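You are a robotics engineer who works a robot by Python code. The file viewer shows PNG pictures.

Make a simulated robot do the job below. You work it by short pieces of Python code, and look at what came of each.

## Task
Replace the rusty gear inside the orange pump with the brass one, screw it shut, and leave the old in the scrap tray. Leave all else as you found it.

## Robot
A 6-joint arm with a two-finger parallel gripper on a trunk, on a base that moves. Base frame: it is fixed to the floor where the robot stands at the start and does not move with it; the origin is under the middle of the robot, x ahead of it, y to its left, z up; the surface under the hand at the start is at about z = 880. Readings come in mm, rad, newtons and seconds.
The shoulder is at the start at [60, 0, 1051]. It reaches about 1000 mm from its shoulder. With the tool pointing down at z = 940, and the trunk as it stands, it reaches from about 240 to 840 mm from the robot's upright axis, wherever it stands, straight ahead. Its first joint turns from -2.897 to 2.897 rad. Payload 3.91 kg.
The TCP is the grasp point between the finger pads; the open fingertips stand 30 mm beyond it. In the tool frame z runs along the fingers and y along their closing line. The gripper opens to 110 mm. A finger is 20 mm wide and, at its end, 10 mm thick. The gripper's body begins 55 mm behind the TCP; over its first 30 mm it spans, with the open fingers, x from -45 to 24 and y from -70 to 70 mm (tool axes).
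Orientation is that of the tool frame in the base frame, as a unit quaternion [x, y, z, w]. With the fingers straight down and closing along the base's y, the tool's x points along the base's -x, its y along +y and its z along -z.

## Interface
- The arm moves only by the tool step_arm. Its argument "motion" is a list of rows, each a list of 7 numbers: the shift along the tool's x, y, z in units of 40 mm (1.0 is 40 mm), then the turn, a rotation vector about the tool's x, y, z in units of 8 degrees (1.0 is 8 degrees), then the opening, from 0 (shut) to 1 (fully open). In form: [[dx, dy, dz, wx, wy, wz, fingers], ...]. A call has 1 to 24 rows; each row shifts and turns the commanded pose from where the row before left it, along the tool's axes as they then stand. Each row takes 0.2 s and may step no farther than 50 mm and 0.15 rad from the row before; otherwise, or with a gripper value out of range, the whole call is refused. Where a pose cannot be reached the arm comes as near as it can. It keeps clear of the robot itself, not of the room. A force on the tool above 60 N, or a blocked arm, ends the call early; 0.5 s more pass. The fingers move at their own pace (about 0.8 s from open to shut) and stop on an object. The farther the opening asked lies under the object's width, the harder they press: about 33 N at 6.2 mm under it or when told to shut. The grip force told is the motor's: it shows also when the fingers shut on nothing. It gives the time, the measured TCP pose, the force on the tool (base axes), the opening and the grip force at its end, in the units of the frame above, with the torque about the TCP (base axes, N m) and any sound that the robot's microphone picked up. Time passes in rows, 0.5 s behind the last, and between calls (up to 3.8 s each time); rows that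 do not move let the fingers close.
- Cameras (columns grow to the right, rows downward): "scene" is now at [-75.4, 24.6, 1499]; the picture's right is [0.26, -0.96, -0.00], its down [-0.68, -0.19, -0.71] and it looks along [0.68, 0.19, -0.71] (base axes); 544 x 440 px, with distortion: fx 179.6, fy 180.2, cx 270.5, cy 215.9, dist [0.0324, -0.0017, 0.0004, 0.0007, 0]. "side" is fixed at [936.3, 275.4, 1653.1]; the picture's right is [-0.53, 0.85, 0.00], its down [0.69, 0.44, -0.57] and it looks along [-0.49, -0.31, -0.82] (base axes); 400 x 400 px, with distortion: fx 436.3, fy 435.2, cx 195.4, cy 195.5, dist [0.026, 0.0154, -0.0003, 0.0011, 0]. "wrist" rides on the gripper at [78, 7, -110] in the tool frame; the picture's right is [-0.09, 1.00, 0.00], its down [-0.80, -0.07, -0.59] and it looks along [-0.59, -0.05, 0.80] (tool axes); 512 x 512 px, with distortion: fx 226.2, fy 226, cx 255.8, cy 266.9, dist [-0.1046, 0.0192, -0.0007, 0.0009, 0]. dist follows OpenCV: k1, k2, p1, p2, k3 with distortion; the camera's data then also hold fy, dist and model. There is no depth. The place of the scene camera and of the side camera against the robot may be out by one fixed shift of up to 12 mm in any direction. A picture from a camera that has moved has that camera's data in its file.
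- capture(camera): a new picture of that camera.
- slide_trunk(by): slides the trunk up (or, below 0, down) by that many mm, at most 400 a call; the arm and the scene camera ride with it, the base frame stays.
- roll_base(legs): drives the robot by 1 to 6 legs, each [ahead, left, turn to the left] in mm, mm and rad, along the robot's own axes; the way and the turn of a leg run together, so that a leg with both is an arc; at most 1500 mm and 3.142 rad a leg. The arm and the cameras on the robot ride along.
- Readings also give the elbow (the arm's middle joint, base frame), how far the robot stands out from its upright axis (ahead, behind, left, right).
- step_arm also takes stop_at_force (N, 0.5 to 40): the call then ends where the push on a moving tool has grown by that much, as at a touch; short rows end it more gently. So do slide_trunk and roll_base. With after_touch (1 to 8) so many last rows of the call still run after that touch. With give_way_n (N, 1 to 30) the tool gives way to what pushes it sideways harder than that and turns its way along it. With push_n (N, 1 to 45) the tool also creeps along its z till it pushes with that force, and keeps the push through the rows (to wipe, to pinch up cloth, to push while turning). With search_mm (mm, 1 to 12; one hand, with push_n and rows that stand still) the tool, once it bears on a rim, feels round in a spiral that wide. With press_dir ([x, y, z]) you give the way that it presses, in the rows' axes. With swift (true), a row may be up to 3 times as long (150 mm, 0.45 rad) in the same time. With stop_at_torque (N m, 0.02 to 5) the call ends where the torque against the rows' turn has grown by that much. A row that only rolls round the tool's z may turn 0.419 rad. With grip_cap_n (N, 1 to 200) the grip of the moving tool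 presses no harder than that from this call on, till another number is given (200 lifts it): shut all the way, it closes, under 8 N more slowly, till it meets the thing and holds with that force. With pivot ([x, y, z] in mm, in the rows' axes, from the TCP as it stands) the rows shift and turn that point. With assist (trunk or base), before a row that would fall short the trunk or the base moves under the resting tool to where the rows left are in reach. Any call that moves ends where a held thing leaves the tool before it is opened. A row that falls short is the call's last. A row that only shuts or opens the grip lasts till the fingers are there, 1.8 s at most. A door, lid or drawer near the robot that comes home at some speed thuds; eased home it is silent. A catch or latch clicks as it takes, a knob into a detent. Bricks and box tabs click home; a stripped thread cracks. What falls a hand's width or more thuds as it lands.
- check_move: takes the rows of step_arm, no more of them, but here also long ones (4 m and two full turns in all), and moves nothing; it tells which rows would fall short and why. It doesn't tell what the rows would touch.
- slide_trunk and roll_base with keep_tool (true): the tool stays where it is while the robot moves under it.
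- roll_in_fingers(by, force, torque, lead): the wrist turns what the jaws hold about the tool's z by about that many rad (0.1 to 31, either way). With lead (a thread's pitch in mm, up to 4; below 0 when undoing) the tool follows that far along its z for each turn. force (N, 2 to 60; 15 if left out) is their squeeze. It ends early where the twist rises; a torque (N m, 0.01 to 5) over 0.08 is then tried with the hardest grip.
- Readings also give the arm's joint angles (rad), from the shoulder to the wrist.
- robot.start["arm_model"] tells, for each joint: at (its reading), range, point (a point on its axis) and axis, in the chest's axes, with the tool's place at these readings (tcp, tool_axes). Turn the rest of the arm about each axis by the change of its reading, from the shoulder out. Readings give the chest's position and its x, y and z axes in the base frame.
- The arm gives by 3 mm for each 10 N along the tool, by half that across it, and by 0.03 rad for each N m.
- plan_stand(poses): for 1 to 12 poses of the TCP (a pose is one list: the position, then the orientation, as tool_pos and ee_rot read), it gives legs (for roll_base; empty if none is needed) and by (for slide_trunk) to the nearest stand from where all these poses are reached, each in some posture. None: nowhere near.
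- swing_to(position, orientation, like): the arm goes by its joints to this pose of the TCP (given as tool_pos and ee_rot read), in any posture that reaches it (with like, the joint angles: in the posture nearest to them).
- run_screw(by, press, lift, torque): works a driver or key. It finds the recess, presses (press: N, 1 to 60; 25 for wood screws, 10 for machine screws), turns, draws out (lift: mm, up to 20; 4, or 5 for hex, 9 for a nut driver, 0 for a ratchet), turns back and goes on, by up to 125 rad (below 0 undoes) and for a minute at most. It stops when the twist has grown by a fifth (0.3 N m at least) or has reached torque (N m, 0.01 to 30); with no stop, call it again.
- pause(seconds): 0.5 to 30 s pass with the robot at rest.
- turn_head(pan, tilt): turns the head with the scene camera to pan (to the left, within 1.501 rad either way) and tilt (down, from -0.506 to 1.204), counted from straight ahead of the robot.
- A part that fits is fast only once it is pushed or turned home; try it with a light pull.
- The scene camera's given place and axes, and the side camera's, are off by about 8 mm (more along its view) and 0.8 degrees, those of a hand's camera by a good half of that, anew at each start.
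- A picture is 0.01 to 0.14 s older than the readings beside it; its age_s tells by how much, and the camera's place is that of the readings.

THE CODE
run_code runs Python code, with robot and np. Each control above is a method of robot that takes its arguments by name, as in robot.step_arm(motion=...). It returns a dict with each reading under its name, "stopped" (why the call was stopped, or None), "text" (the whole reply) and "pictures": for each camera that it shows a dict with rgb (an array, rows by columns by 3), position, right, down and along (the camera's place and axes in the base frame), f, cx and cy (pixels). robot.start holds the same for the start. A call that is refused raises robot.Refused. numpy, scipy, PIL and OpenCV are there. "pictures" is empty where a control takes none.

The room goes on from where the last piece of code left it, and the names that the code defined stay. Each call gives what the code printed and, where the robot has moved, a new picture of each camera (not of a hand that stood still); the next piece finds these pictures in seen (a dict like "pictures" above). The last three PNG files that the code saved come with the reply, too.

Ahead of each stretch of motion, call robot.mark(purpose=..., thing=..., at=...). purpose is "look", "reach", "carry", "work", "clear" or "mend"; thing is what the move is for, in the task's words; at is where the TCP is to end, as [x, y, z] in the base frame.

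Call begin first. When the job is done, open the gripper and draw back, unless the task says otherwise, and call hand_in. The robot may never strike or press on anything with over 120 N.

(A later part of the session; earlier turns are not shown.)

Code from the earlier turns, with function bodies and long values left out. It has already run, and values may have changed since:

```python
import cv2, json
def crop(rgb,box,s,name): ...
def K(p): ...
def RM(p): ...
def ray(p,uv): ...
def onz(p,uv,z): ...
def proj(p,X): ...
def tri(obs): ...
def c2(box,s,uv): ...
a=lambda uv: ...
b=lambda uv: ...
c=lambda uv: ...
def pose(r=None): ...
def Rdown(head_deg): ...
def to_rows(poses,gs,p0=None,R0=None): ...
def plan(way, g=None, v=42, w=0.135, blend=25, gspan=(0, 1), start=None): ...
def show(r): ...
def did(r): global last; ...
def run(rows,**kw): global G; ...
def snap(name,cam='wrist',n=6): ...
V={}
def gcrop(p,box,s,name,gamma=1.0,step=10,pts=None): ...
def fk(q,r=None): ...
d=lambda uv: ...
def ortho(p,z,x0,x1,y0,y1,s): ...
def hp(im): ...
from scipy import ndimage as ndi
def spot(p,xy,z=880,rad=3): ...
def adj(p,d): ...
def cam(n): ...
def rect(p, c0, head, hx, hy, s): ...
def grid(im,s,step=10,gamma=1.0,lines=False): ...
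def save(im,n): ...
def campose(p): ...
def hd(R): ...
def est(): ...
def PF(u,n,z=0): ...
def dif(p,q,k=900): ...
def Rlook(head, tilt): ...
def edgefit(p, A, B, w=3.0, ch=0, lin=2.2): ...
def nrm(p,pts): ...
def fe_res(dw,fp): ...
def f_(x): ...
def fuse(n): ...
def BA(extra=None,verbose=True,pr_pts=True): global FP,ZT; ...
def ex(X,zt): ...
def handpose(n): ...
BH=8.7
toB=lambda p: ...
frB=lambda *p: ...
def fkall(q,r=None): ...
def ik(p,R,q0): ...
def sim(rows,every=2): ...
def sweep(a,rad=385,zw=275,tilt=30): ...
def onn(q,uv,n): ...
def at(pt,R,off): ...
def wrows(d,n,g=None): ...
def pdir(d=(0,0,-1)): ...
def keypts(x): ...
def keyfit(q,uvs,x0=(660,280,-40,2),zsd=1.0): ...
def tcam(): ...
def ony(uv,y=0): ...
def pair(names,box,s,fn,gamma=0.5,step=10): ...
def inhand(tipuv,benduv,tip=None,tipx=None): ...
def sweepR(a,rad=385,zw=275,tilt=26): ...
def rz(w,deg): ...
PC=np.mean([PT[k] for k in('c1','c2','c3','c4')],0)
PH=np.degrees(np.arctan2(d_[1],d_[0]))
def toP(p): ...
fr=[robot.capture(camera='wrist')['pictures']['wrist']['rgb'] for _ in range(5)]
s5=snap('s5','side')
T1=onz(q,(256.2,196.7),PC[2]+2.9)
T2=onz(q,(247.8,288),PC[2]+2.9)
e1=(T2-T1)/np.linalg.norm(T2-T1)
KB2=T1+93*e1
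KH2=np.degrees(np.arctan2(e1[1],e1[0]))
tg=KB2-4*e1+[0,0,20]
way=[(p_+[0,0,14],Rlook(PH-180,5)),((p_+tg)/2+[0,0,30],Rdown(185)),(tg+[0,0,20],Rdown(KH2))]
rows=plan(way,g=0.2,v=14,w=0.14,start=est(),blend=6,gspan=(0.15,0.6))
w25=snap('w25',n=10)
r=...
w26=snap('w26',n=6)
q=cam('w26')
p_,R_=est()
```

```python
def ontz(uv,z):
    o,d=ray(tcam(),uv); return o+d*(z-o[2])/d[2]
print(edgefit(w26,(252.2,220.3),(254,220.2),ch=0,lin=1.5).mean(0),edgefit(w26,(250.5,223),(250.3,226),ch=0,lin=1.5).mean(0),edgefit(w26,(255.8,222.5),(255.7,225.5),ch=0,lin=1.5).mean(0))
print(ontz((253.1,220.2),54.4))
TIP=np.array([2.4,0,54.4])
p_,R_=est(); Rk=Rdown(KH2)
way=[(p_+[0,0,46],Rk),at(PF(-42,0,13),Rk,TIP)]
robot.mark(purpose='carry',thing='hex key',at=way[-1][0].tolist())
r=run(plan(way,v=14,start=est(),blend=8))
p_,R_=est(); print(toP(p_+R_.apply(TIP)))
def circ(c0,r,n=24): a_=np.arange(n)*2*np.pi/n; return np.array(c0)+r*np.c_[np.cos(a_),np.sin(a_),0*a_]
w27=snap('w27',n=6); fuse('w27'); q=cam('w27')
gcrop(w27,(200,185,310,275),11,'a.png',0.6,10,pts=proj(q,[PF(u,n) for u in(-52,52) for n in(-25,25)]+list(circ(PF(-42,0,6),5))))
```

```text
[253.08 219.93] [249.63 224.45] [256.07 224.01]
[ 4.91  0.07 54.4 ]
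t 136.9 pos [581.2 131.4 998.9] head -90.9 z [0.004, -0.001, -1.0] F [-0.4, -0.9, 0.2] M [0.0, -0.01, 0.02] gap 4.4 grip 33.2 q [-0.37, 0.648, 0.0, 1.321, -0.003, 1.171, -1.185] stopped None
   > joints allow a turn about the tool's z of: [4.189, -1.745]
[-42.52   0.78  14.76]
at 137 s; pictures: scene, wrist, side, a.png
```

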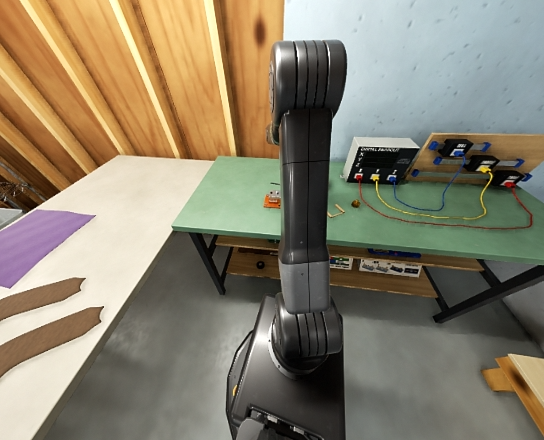

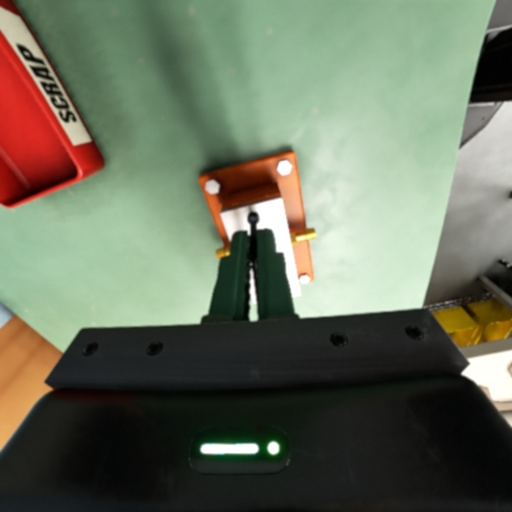

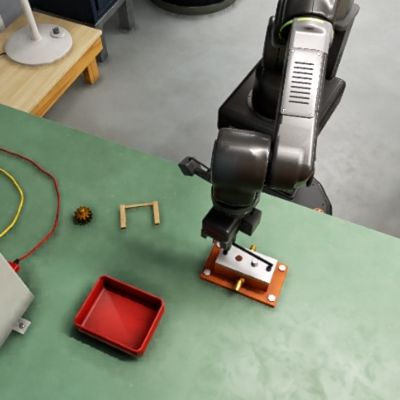

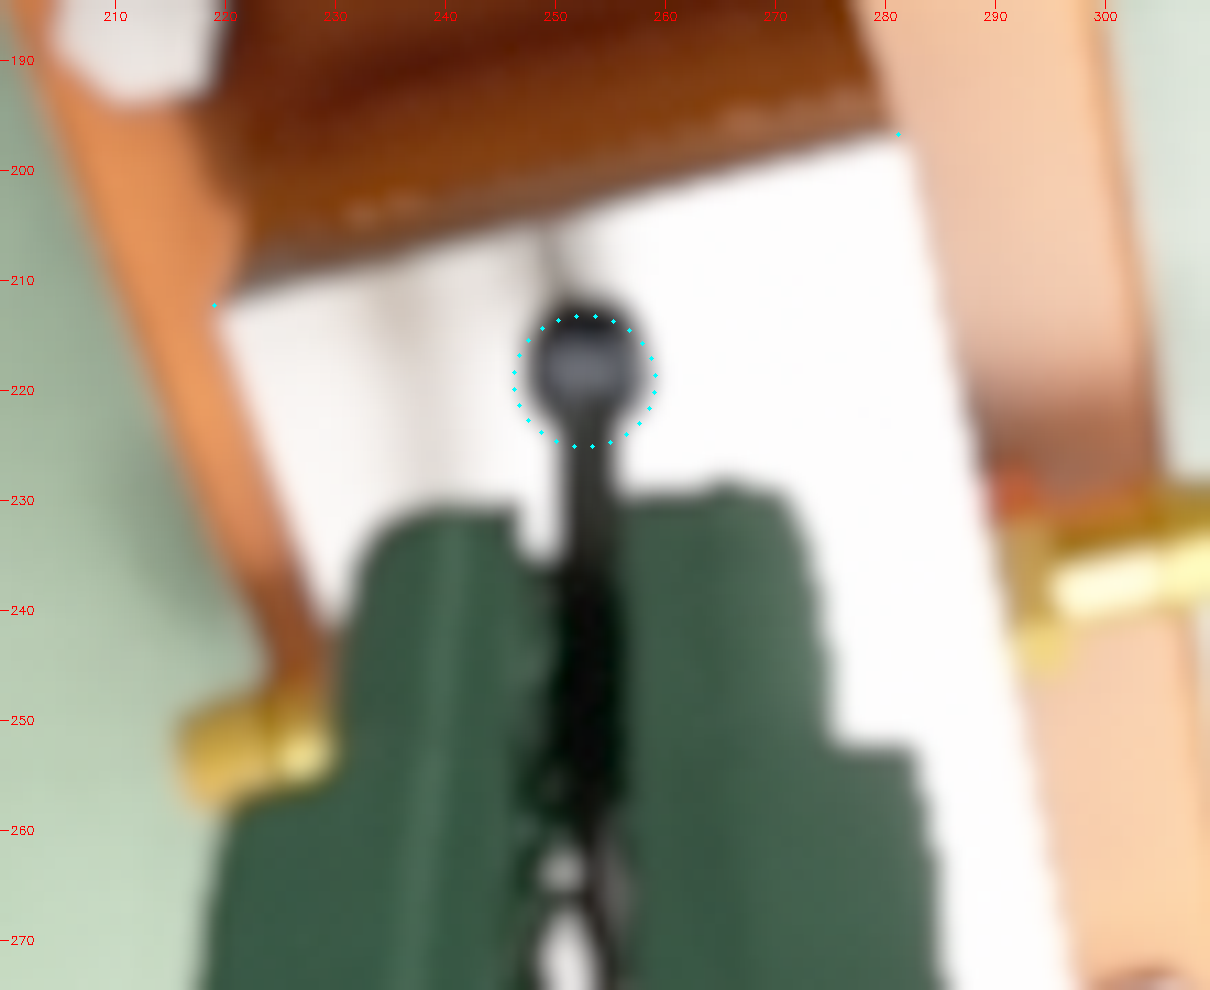

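```python
robot.mark(purpose='work',thing='cover screw',at=at(PF(-42,0,3),Rk,TIP)[0].tolist())
r=did(robot.run_screw(by=-6.3,press=10,lift=5))
p_,R_=est(); print(toP(p_+R_.apply(TIP)))
def look(n,u=-42,z=6,fn='a.png'):
    p=snap(n,n=6); fuse(n); q=cam(n)
    gcrop(p,(200,185,310,275),10,fn,0.6,10,pts=proj(q,[PF(u_,n_) for u_ in(-52,52) for n_ in(-25,25)]+list(circ(PF(u,0,z),5,12))))
look('w28')
```

```text
t 187.2 pos [581.8 129.7 990. ] head -44.3 z [-0.043, 0.043, -0.998] F [0.4, -0.3, -0.5] M [-0.04, -0.03, 0.02] gap 4.4 grip 33.2 q [-0.344, 0.668, 0.0, 1.3, 0.059, 1.197, -2.046] stopped None
   > turned: -6.283
[-41.1    0.43   5.44]
at 187 s; pictures: scene, wrist, side, a.png
```

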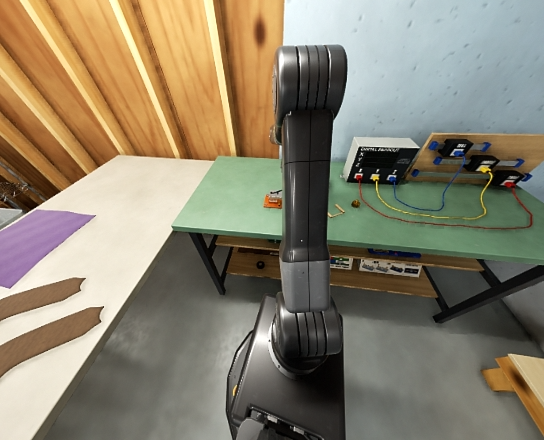

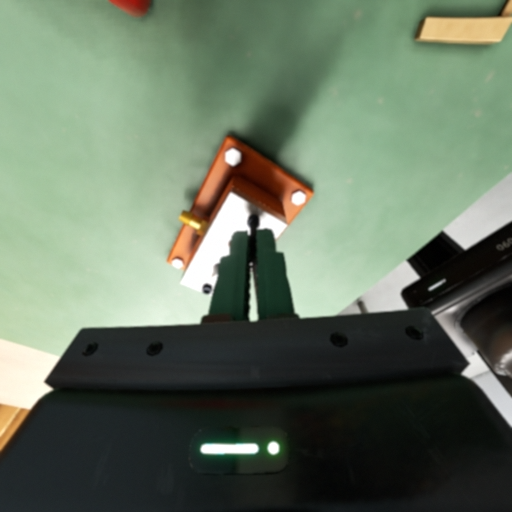

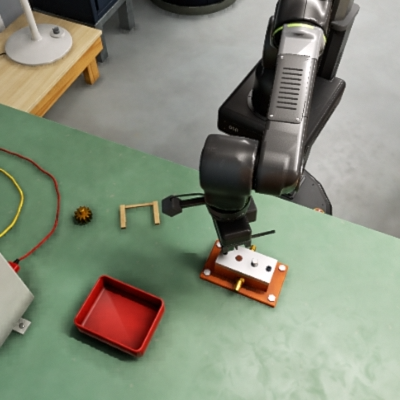

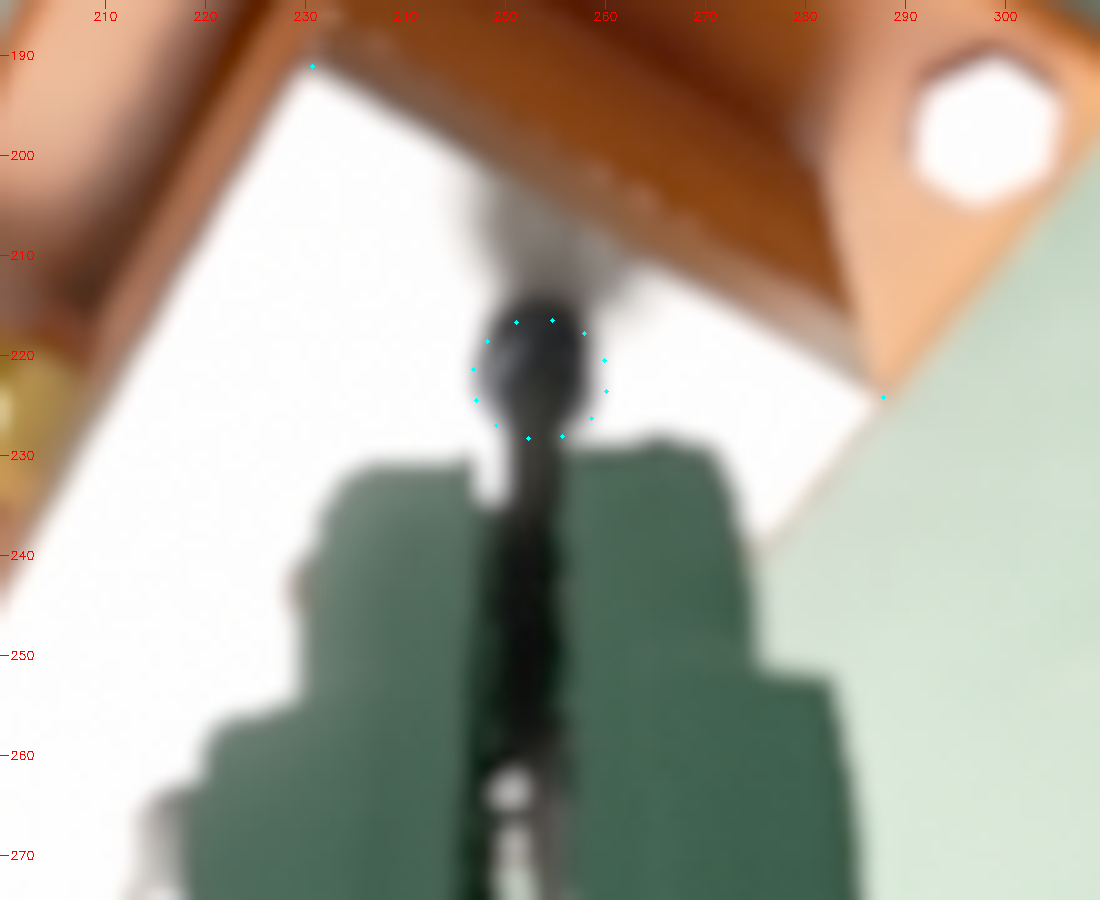

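```python
p_,R_=est(); Rk=Rdown(-100)
way=[(p_-R_.apply([0,0,8]),R_),at(PF(-30,0,24),Rdown(-52),TIP),at(PF(36,0,24),Rdown(-96),TIP),at(PF(42,0,13),Rk,TIP)]
robot.mark(purpose='carry',thing='hex key',at=way[-1][0].tolist())
r=run(plan(way,v=12,start=est(),blend=4))
p_,R_=est(); print(toP(p_+R_.apply(TIP)))
look('w29',42)
gcrop(V['w29'],(215,80,295,160),12,'b.png',0.6,10,pts=proj(cam('w29'),list(circ(PF(-42,0,7),5,12))))
```

```text
t 189.7 pos [569.9 215.6 996.3] head -100.2 z [0.003, 0.003, -1.0] F [-0.1, 0.1, 0.4] M [0.04, 0.04, 0.01] gap 4.4 grip 33.2 q [-0.517, 0.681, 0.0, 1.267, 0.003, 1.19, -0.878] stopped None
   > joints allow a turn about the tool's z of: [3.84, -2.094]
[42.84 -0.16 12.66]
at 190 s; pictures: scene, wrist, side, a.png, b.png
```

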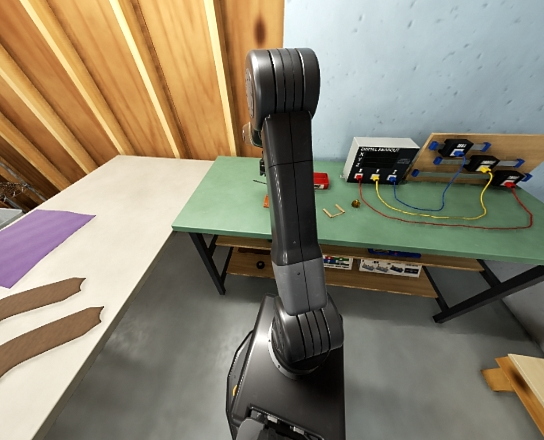

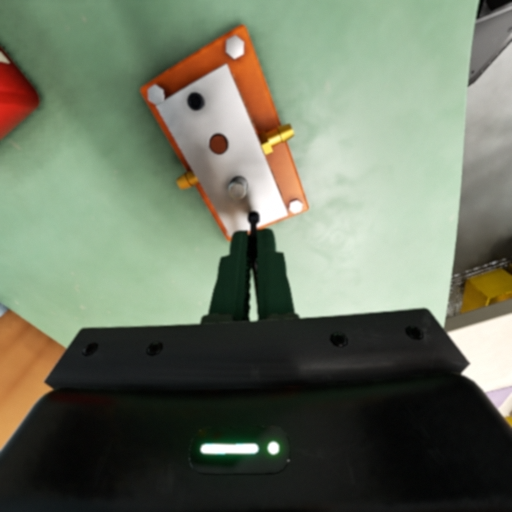

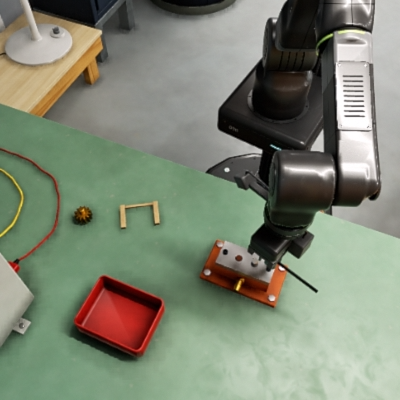

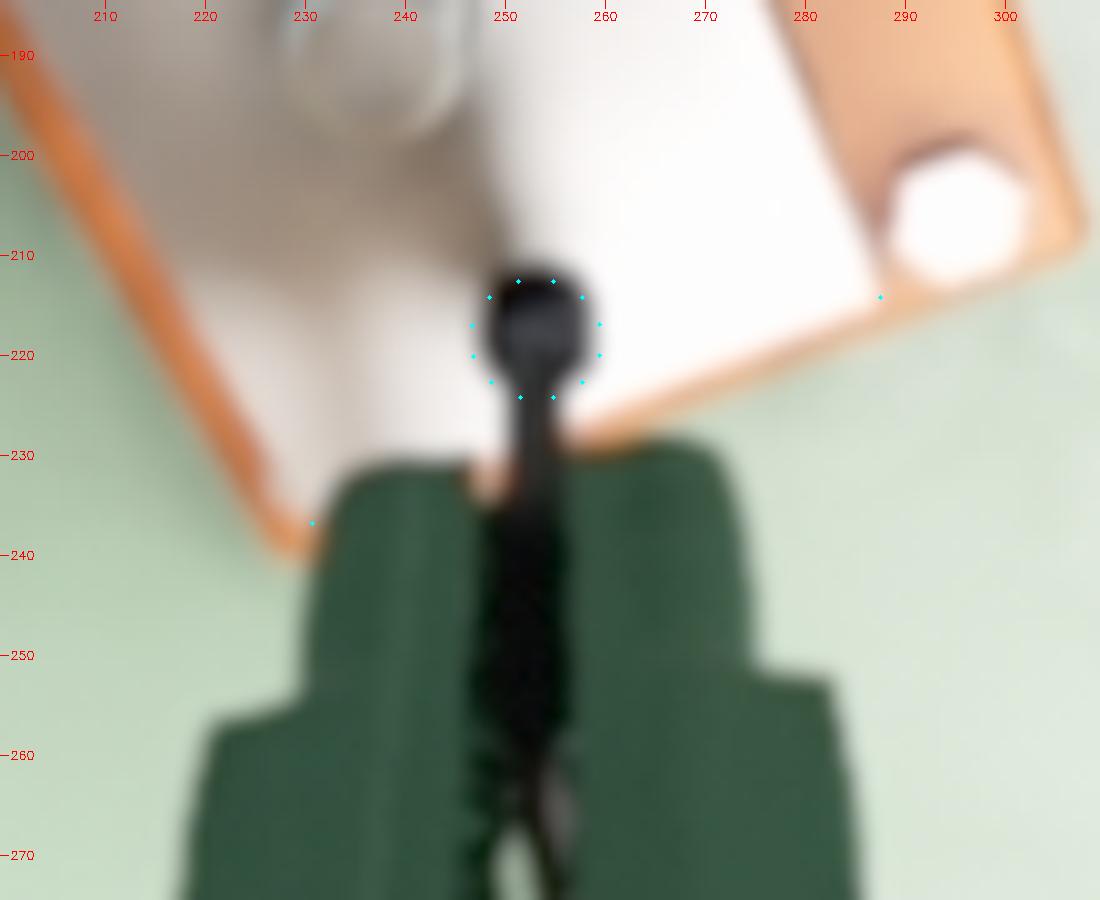

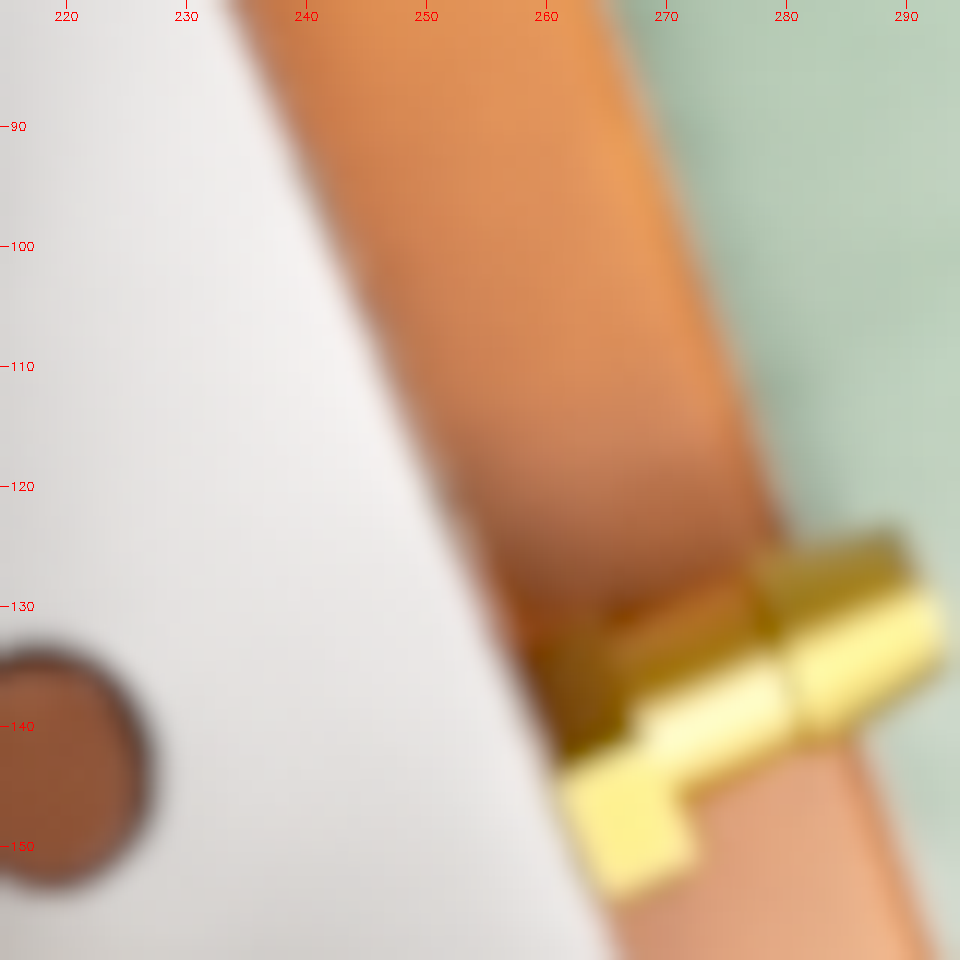

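```python
robot.mark(purpose='work',thing='cover screw',at=at(PF(42,0,3),Rk,TIP)[0].tolist())
r=did(robot.run_screw(by=-3.2,press=10,lift=5))
p_,R_=est(); print(toP(p_+R_.apply(TIP)))
look('w30',42)
```

```text
t 217.5 pos [569.6 212.  987.7] head -60.1 z [-0.03, 0.075, -0.997] F [0.2, 1.4, -0.4] M [0.01, 0.02, -0.01] gap 4.4 grip 33.0 q [-0.482, 0.684, 0.0, 1.272, 0.087, 1.176, -1.642] stopped None
   > turned: -3.176
[43.8   0.31  4.21]
at 218 s; pictures: scene, wrist, side, a.png
```

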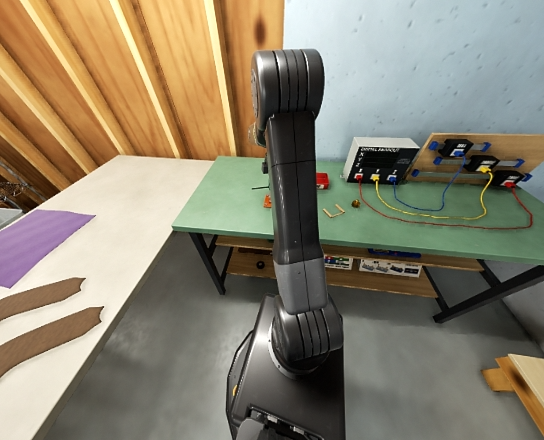

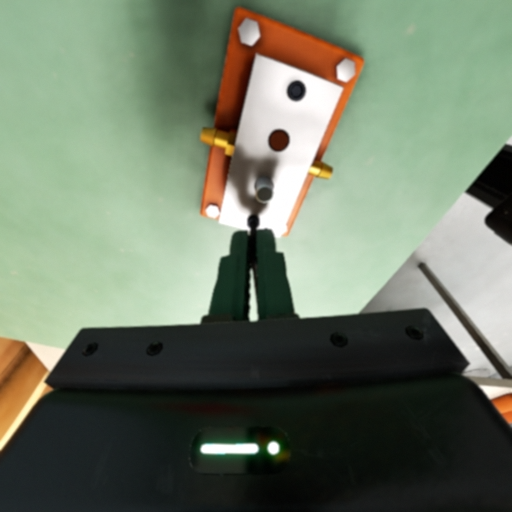

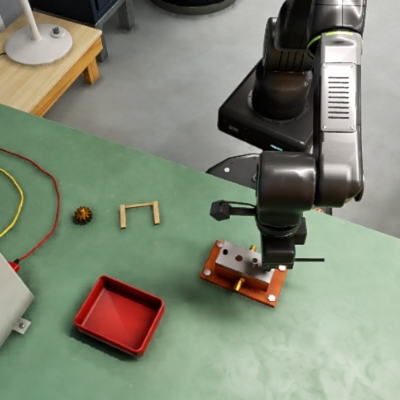

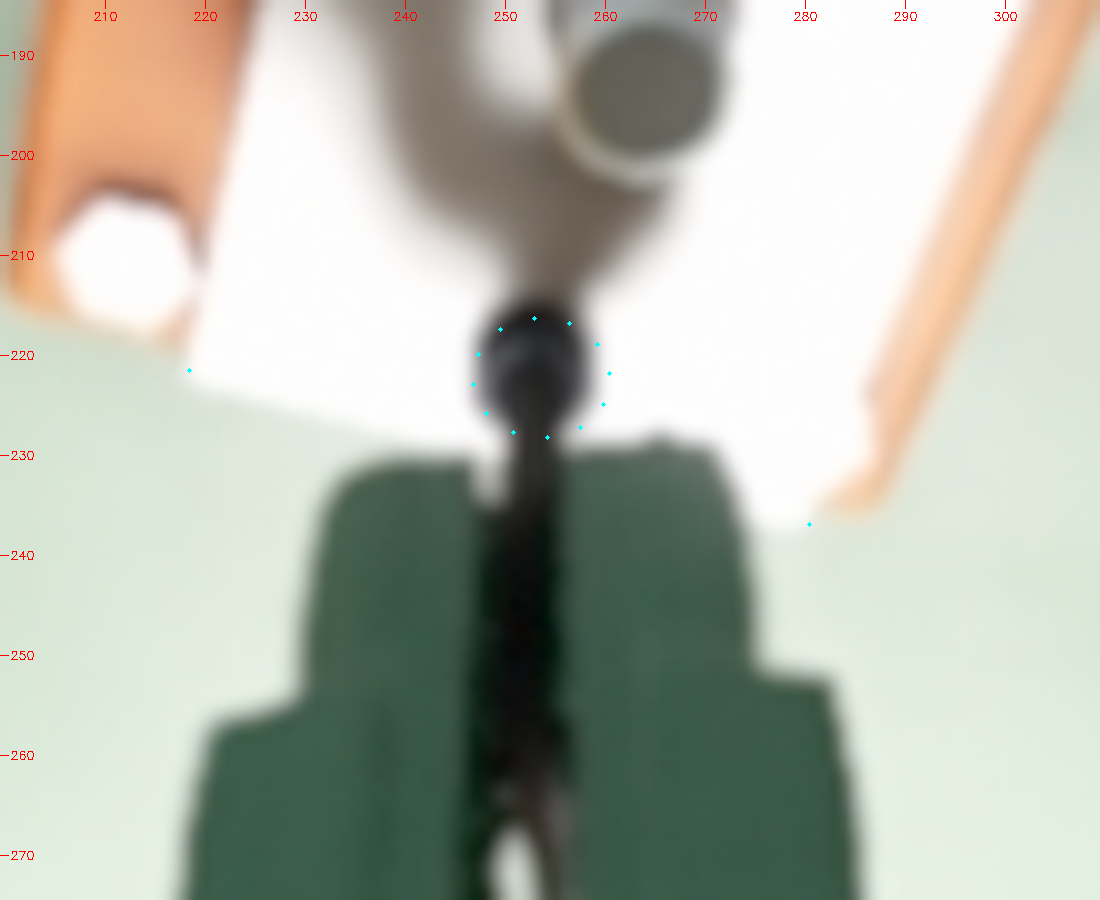

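```python
p_,R_=est(); tp=p_+R_.apply(TIP)
way=[at(tp,Rdown(-50),TIP),at(tp,Rdown(-28),TIP)]
rows=plan(way,w=0.1,start=est(),blend=0.01)
r=run(rows,push_n=4,stop_at_torque=0.15)
p_,R_=est(); print(toP(p_+R_.apply(TIP)))
look('w31',42)
def heads(lst,fn):
    ims=[]
    for n,u,z in lst:
        im=rect(cam(n),PF(u,0,z),PH,8,8,20); im=np.clip(im/70,0,1)*255; im=im.astype(np.uint8).copy(); cv2.putText(im,n,(4,16),0,0.5,(255,0,0),1); cv2.circle(im,(160,160),2,(0,255,255),-1); ims.append(im)
    save(np.hstack(ims),fn)
heads([('w22',42,6),('w24',42,6),('w29',-42,7),('w30',-42,7),('w31',-42,7)],'b.png')
```

```text
t 219.3 pos [566.9 215.5 987.7] head -28.2 z [-0.008, -0.006, -1.0] F [-3.0, -2.0, 4.0] M [-0.05, 0.16, -0.02] gap 4.4 grip 33.1 q [-0.52, 0.691, 0.0, 1.281, -0.003, 1.178, -2.126] stopped None
   > joints allow a turn about the tool's z of: [5.061, -0.873]
[43.42  1.4   3.59]
at 219 s; pictures: scene, wrist, side, a.png, b.png
```

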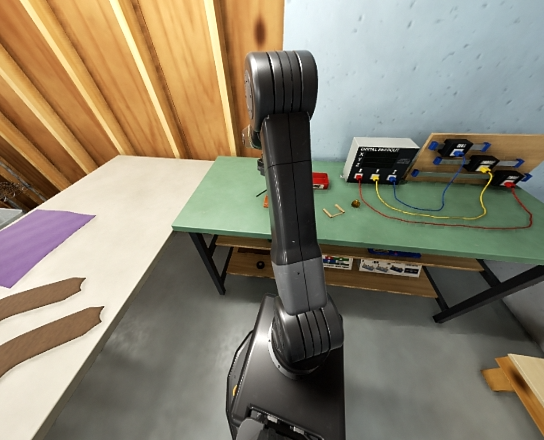

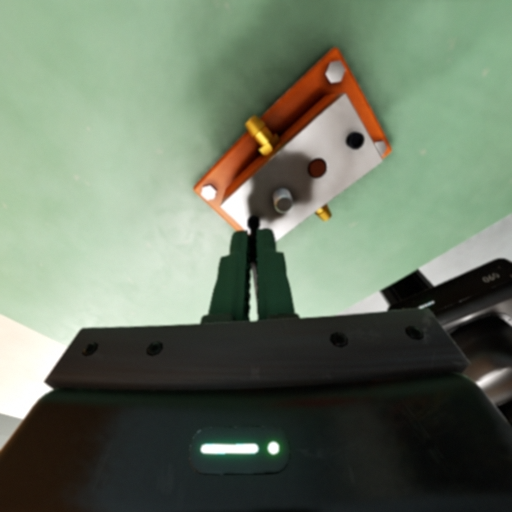

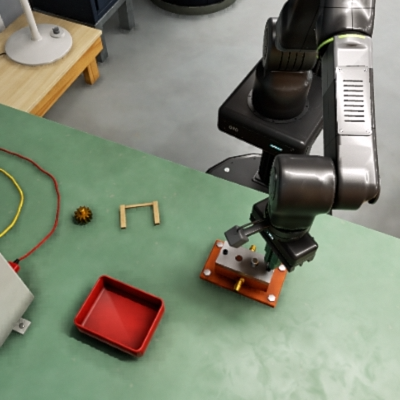

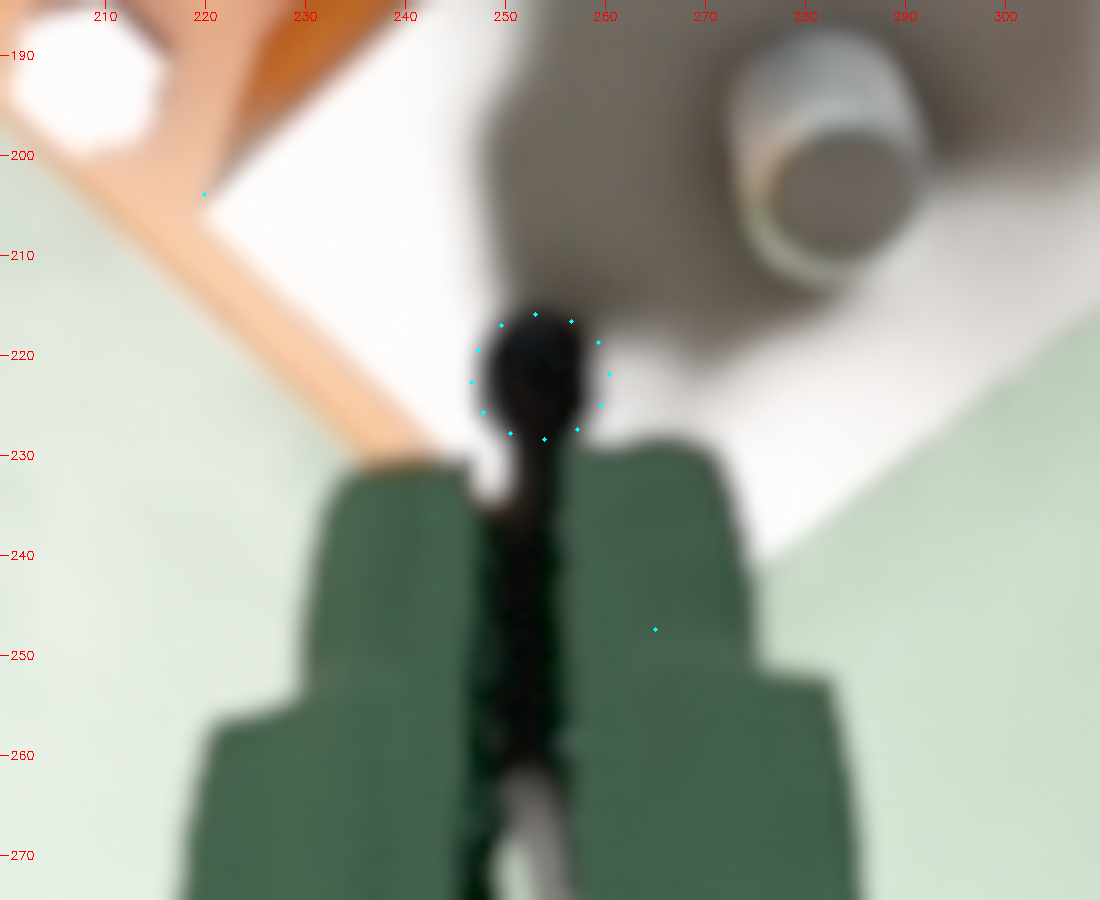

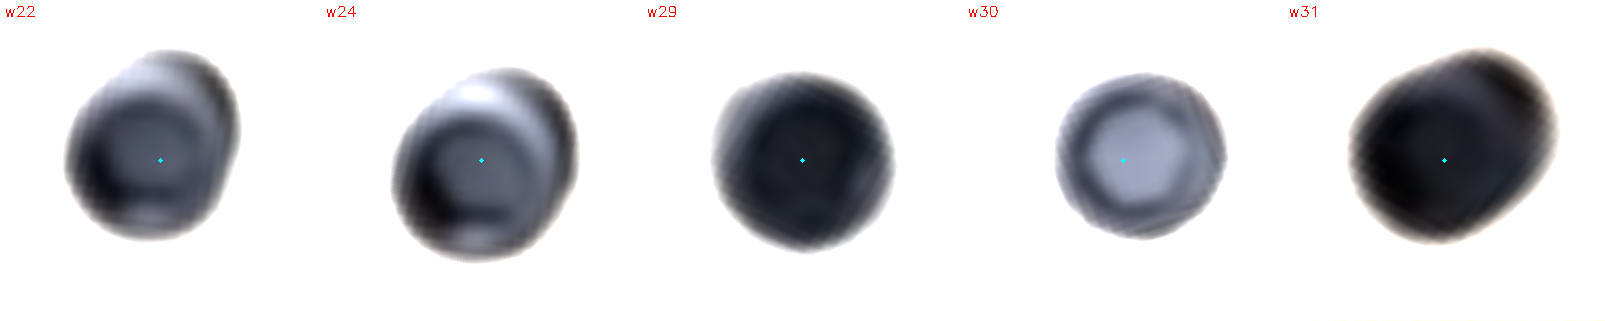

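```python
for v,A,B,ch in(('s4',(150,154),(200,170),0),('s4',(340,220),(390,235),0),('w6',(450,6),(505,34),1)):
    pts=edgefit(V[v],A,B,ch=ch); X=toB([onz(cam(v),uv,879) for uv in pts]); print(v,X[0],X[len(X)//2],X[-1])
KC=TIP-[0,0,33]; Rp=Rdown(BH+180)
p_,R_=est()
way=[(p_+[0,0,9],R_),(p_+[-12,-4,24],Rdown(-38)),at(frB(374,40,935),Rdown(-165),KC),at(frB(374,40,905),Rp,KC)]
rows=plan(way,v=25,w=0.14,start=est(),blend=12); print(len(rows))
robot.mark(purpose='carry',thing='hex key',at=at(frB(374,40,882),Rp,KC)[0].tolist())
r=run(rows); p_,R_=est(); print(toB(p_+R_.apply(KC)))
w32=snap('w32',n=4); fuse('w32'); q=cam('w32')
gcrop(w32,(150,170,360,330),5,'a.png',0.7,10,pts=proj(q,[frB(394,t,879) for t in range(-40,121,20)]))
```

```text
s4 [ 396.77 -220.57  879.  ] [ 396.83 -155.39  879.  ] [397.15 -94.41 879.  ]
s4 [396.68 225.83 879.  ] [396.62 277.86 879.  ] [396.46 326.43 879.  ]
w6 [395.82 112.05 879.  ] [395.81 136.19 879.  ] [395.82 161.63 879.  ]
20
t 223.6 pos [366.1 100.  922.6] head -171.3 z [0.006, 0.002, -1.0] F [0.0, -0.3, 0.0] M [0.03, 0.0, -0.01] gap 4.4 grip 33.1 q [-0.517, 0.387, 0.0, 2.044, -0.002, 0.703, 0.365] stopped None
   > joints allow a turn about the tool's z of: [2.618, -3.316]
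[375.3   42.26 901.53]
at 224 s; pictures: scene, wrist, side, a.png
```

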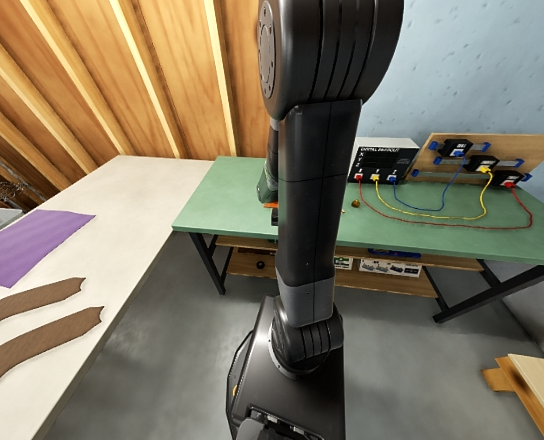

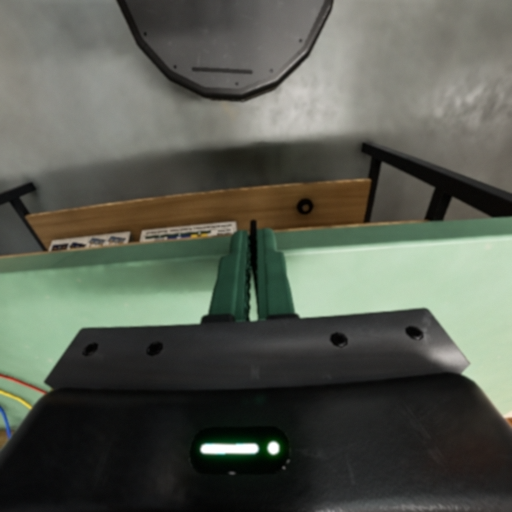

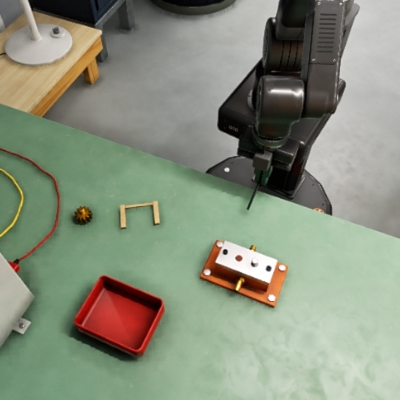

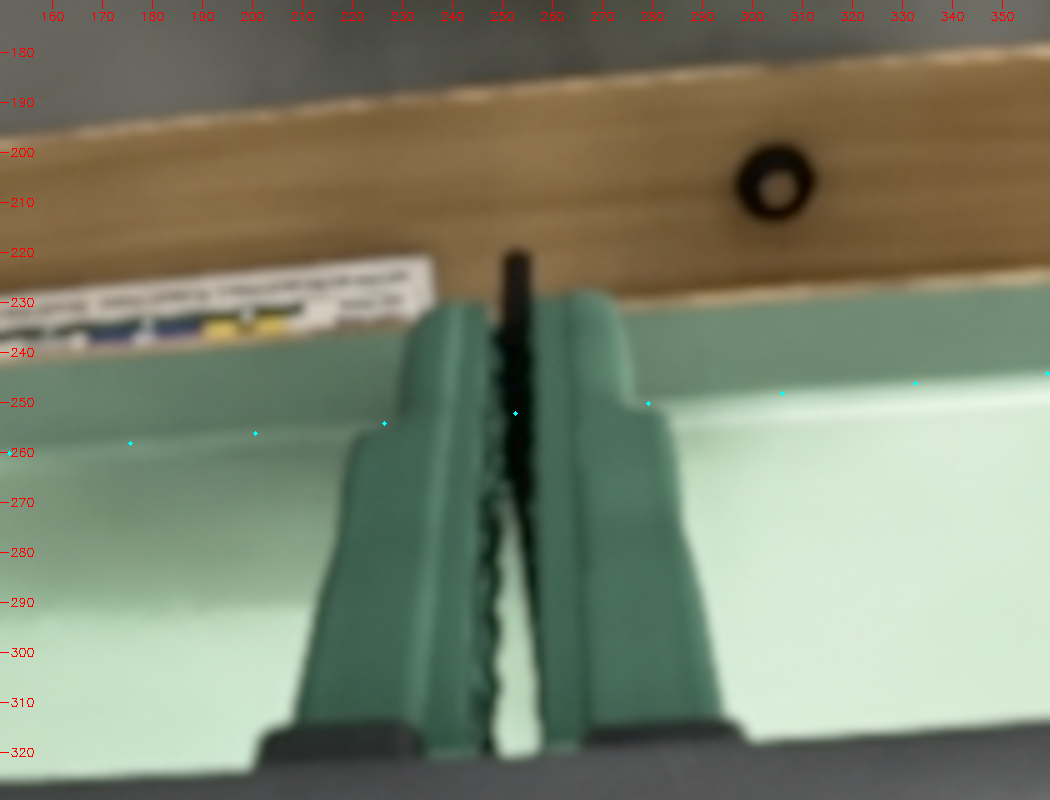

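```python
r=run(plan([at(frB(379,42,887),Rp,KC)],v=8,start=est()))
p_,R_=est(); k_=toB(p_+R_.apply(KC)); print(k_)
r=run(wrows(frB(379.5-k_[0],0,878-k_[2]),9),stop_at_force=2)
p_,R_=est(); k_=toB(p_+R_.apply(KC)); print(k_)
if r['stopped'] and 880<k_[2]<886:
    robot.mark(purpose='clear',thing='hex key',at=(p_+[0,0,40]).tolist())
    r=run([[0,0,0,0,0,0,14/110]]*3)
w33=snap('w33',n=3); fuse('w33'); q=cam('w33')
gcrop(w33,(190,190,320,330),7,'a.png',0.7,10,pts=proj(q,[frB(396,t,879) for t in range(-40,121,20)]))
KPARK=est()
```

```text
t 224.5 pos [370.2  99.1 907.7] head -171.3 z [-0.004, -0.002, -1.0] F [0.5, -0.2, -0.8] M [0.02, 0.0, 0.02] gap 4.4 grip 32.7 q [-0.504, 0.436, 0.0, 2.039, 0.002, 0.67, 0.349] stopped None
   > joints allow a turn about the tool's z of: [2.618, -3.316]
[379.1   41.41 887.05]
t 226.6 pos [370.7  96.  903.3] head -171.3 z [-0.004, -0.002, -1.0] F [-0.3, 0.3, 0.0] M [-0.01, 0.02, 0.02] gap 4.4 grip 32.9 q [-0.503, 0.445, 0.0, 2.046, 0.002, 0.654, 0.347] stopped stopped in row 8: the force on the tool changed by as much as was asked; the commanded pose now lies on the row's line, as far along as the tool got
   > joints allow a turn about the tool's z of: [2.618, -3.316]
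   > stopped in row 8: the force on the tool changed by as much as was asked; the commanded pose now lies on the row's line, as far along as the tool got
[378.32  39.58 882.53]
t 227.7 pos [369.6  95.8 904. ] head -171.3 z [-0.004, -0.002, -1.0] F [-0.3, -0.9, -0.4] M [0.0, -0.03, 0.0] gap 14.1 grip 0.0 q [-0.501, 0.445, 0.0, 2.046, 0.002, 0.653, 0.346] stopped None
   > mean force: [0.21, 0.01, 0.01]
   > joints allow a turn about the tool's z of: [2.618, -3.316]
at 228 s; pictures: scene, wrist, side, a.png
```

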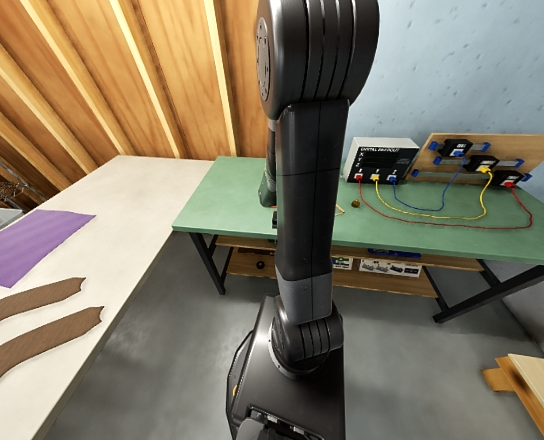

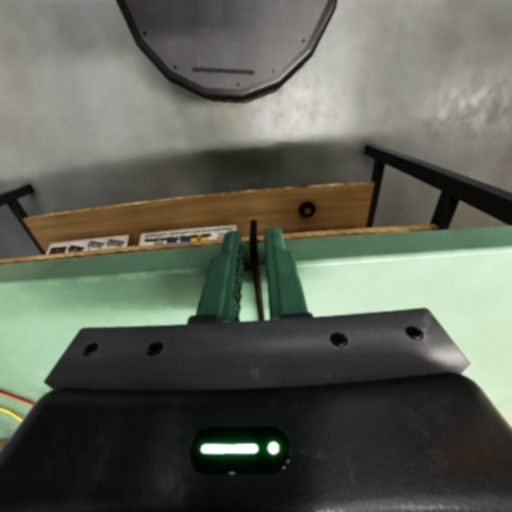

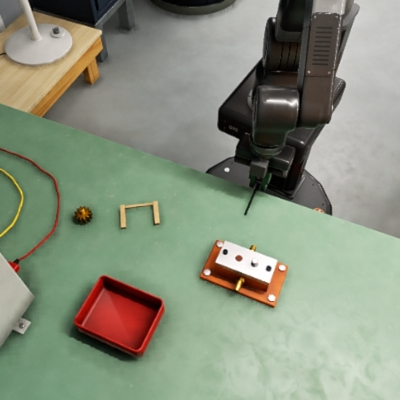

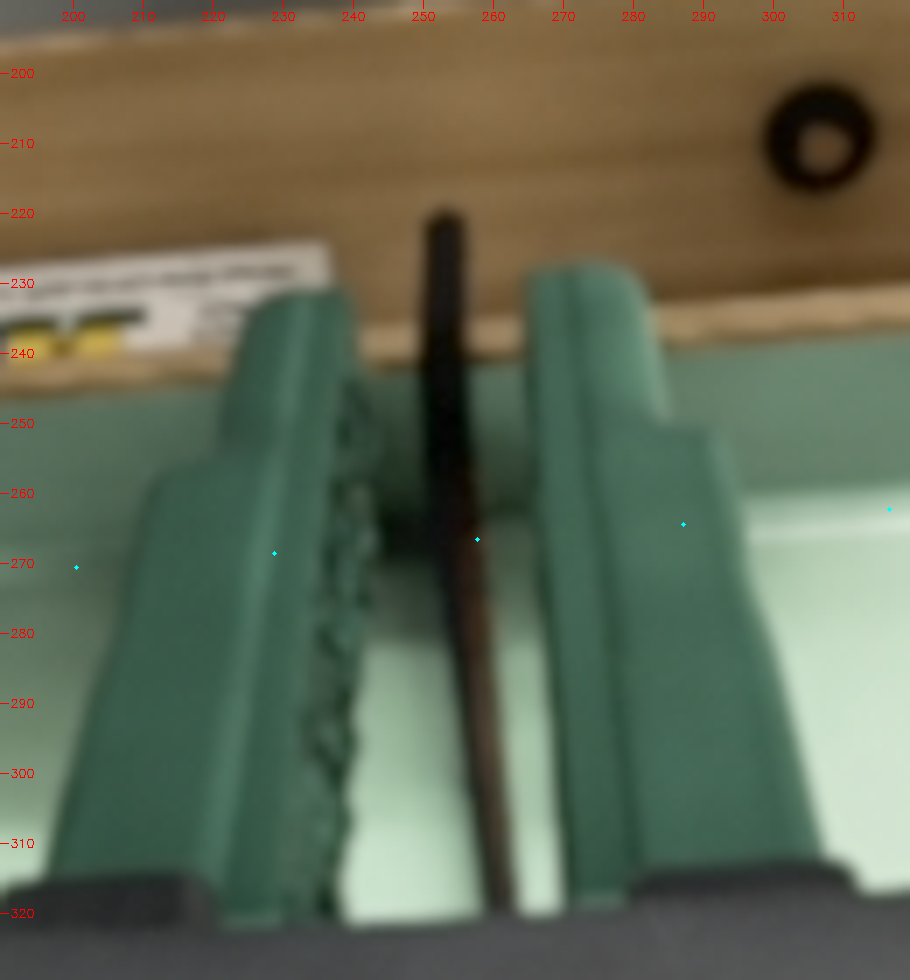

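```python
p_,R_=est(); RA=Rdown(PH-180); FT=np.array([0,0,30.])
way=[(p_+[0,0,35],R_),(frB(480,60,995),Rdown(-130)),at(PF(-42,6,28),Rdown(PH-184),FT),at(PF(-41.3,0.3,11),RA,FT)]
robot.mark(purpose='reach',thing='cover screw',at=at(PF(-41.3,0.3,3),RA,FT)[0].tolist())
r=run(plan(way,g=0.2,v=32,w=0.14,start=est(),blend=15))
p_,R_=est(); print(toP(p_+R_.apply(FT)))
look('w34',-42,7)
def headfit(n,u,zb,zt,r=5.0,show_=True):
    # silhouette of the dark head -> its axis, in the tool frame and the pump frame
    q=cam(n); c0=proj(q,PF(u,0,(zb+zt)/2))[0]; g=V[n]['rgb'].mean(2)
    x0,y0=int(c0[0])-12,int(c0[1])-14; sub=ndi.zoom(g[y0:y0+28,x0:x0+25],4,order=3,grid_mode=True,mode='nearest'); rgb=V[n]['rgb'][y0:y0+28,x0:x0+25]
    lab,_=ndi.label(sub<THR); k=lab[int((c0[1]-y0+.5)*4),int((c0[0]-x0+.5)*4)]; m=ndi.binary_fill_holes(lab==k); yy,xx=np.nonzero(m)
    uv=(x0+(xx.mean()+.5)/4-.5,y0+(yy.mean()+.5)/4-.5); X=onz(q,uv,PC[2]+(zb+zt)/2); p_,R_=handpose(n)
    print('head px',np.round(uv,1),'size',np.ptp(xx)/4,np.ptp(yy)/4,'pump',toP(X),'tool',R_.inv().apply(X-p_)); return X-p_
THR=110; headfit('w34',-41.5,1,7)
```

```text
t 231.0 pos [583.6 132.3 970.4] head -81.6 z [0.003, 0.0, -1.0] F [-0.5, 0.3, 0.0] M [0.02, 0.01, 0.01] gap 20.1 grip 0.1 q [-0.367, 0.686, 0.0, 1.346, 0.0, 1.107, -1.347] stopped None
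   > joints allow a turn about the tool's z of: [4.363, -1.571]
[-39.46  -1.72   9.93]
head px [255.8 235.8] size 12.5 15.0 pump [-41.27   0.04   4.  ] tool [ 1.83  1.76 35.92]
at 231 s; pictures: scene, wrist, side, a.png
```

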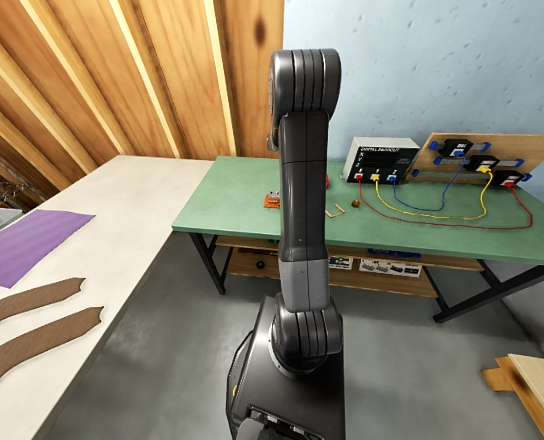

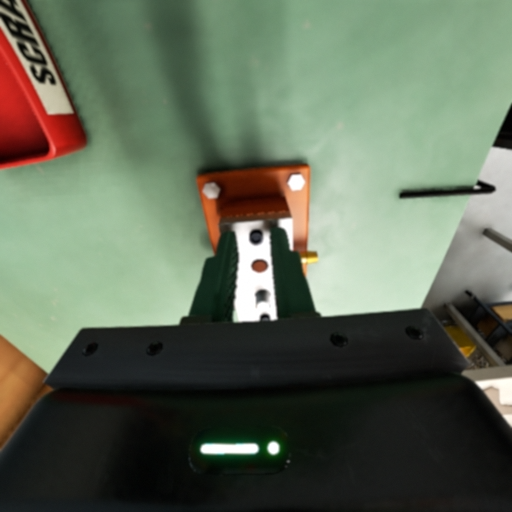

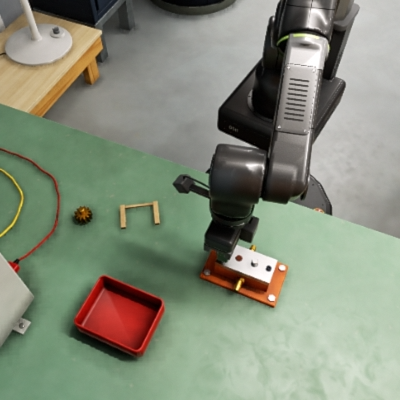

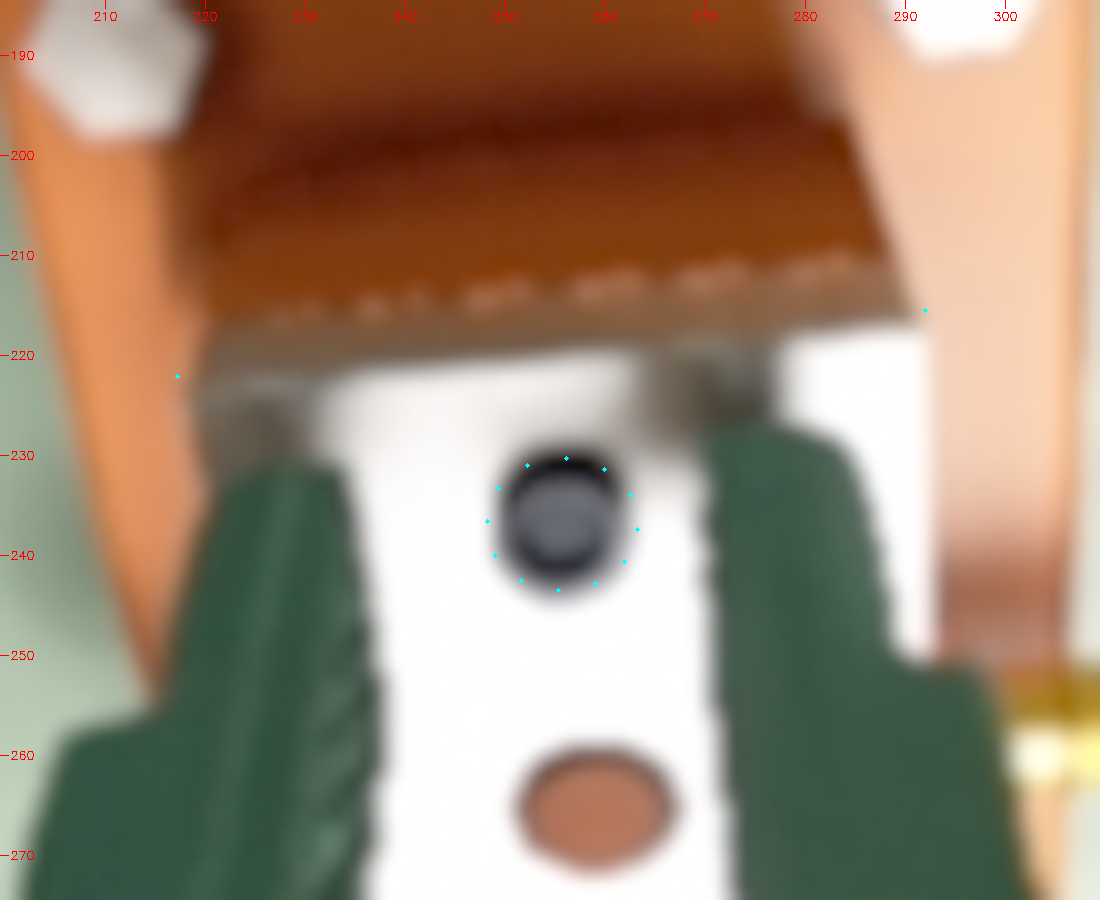

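```python
def nudge(tgt,R,off,k=0.55,n=4,g=None,**kw):
    # short move; sideways errors are only partly corrected, as the joints' stick lets go by itself
    p_,R_=est(); cur=p_+R_.apply(off); d=np.array(tgt)-cur; d[:2]*=k
    r=run(wrows(d,n,g),**kw); p_,R_=est(); print('  at',toP(p_+R_.apply(off))); return r
r=nudge(PF(-41.3,0.1,2.4),RA,FT,n=5,g=0.17,stop_at_force=3)
look('w35',-42,7); headfit('w35',-41.5,1,7)
```

```text
t 232.3 pos [581.7 129.  962.4] head -81.8 z [0.003, 0.0, -1.0] F [0.0, 0.7, -0.1] M [0.0, 0.0, -0.02] gap 20.1 grip 0.1 q [-0.365, 0.691, 0.0, 1.36, 0.0, 1.086, -1.349] stopped None
   > joints allow a turn about the tool's z of: [4.363, -1.571]
  at [-42.75  -0.     1.92]
head px [253.  243.8] size 12.5 15.75 pump [-43.22  -0.26   4.  ] tool [ 0.47 -0.26 27.92]
at 232 s; pictures: scene, wrist, side, a.png
```

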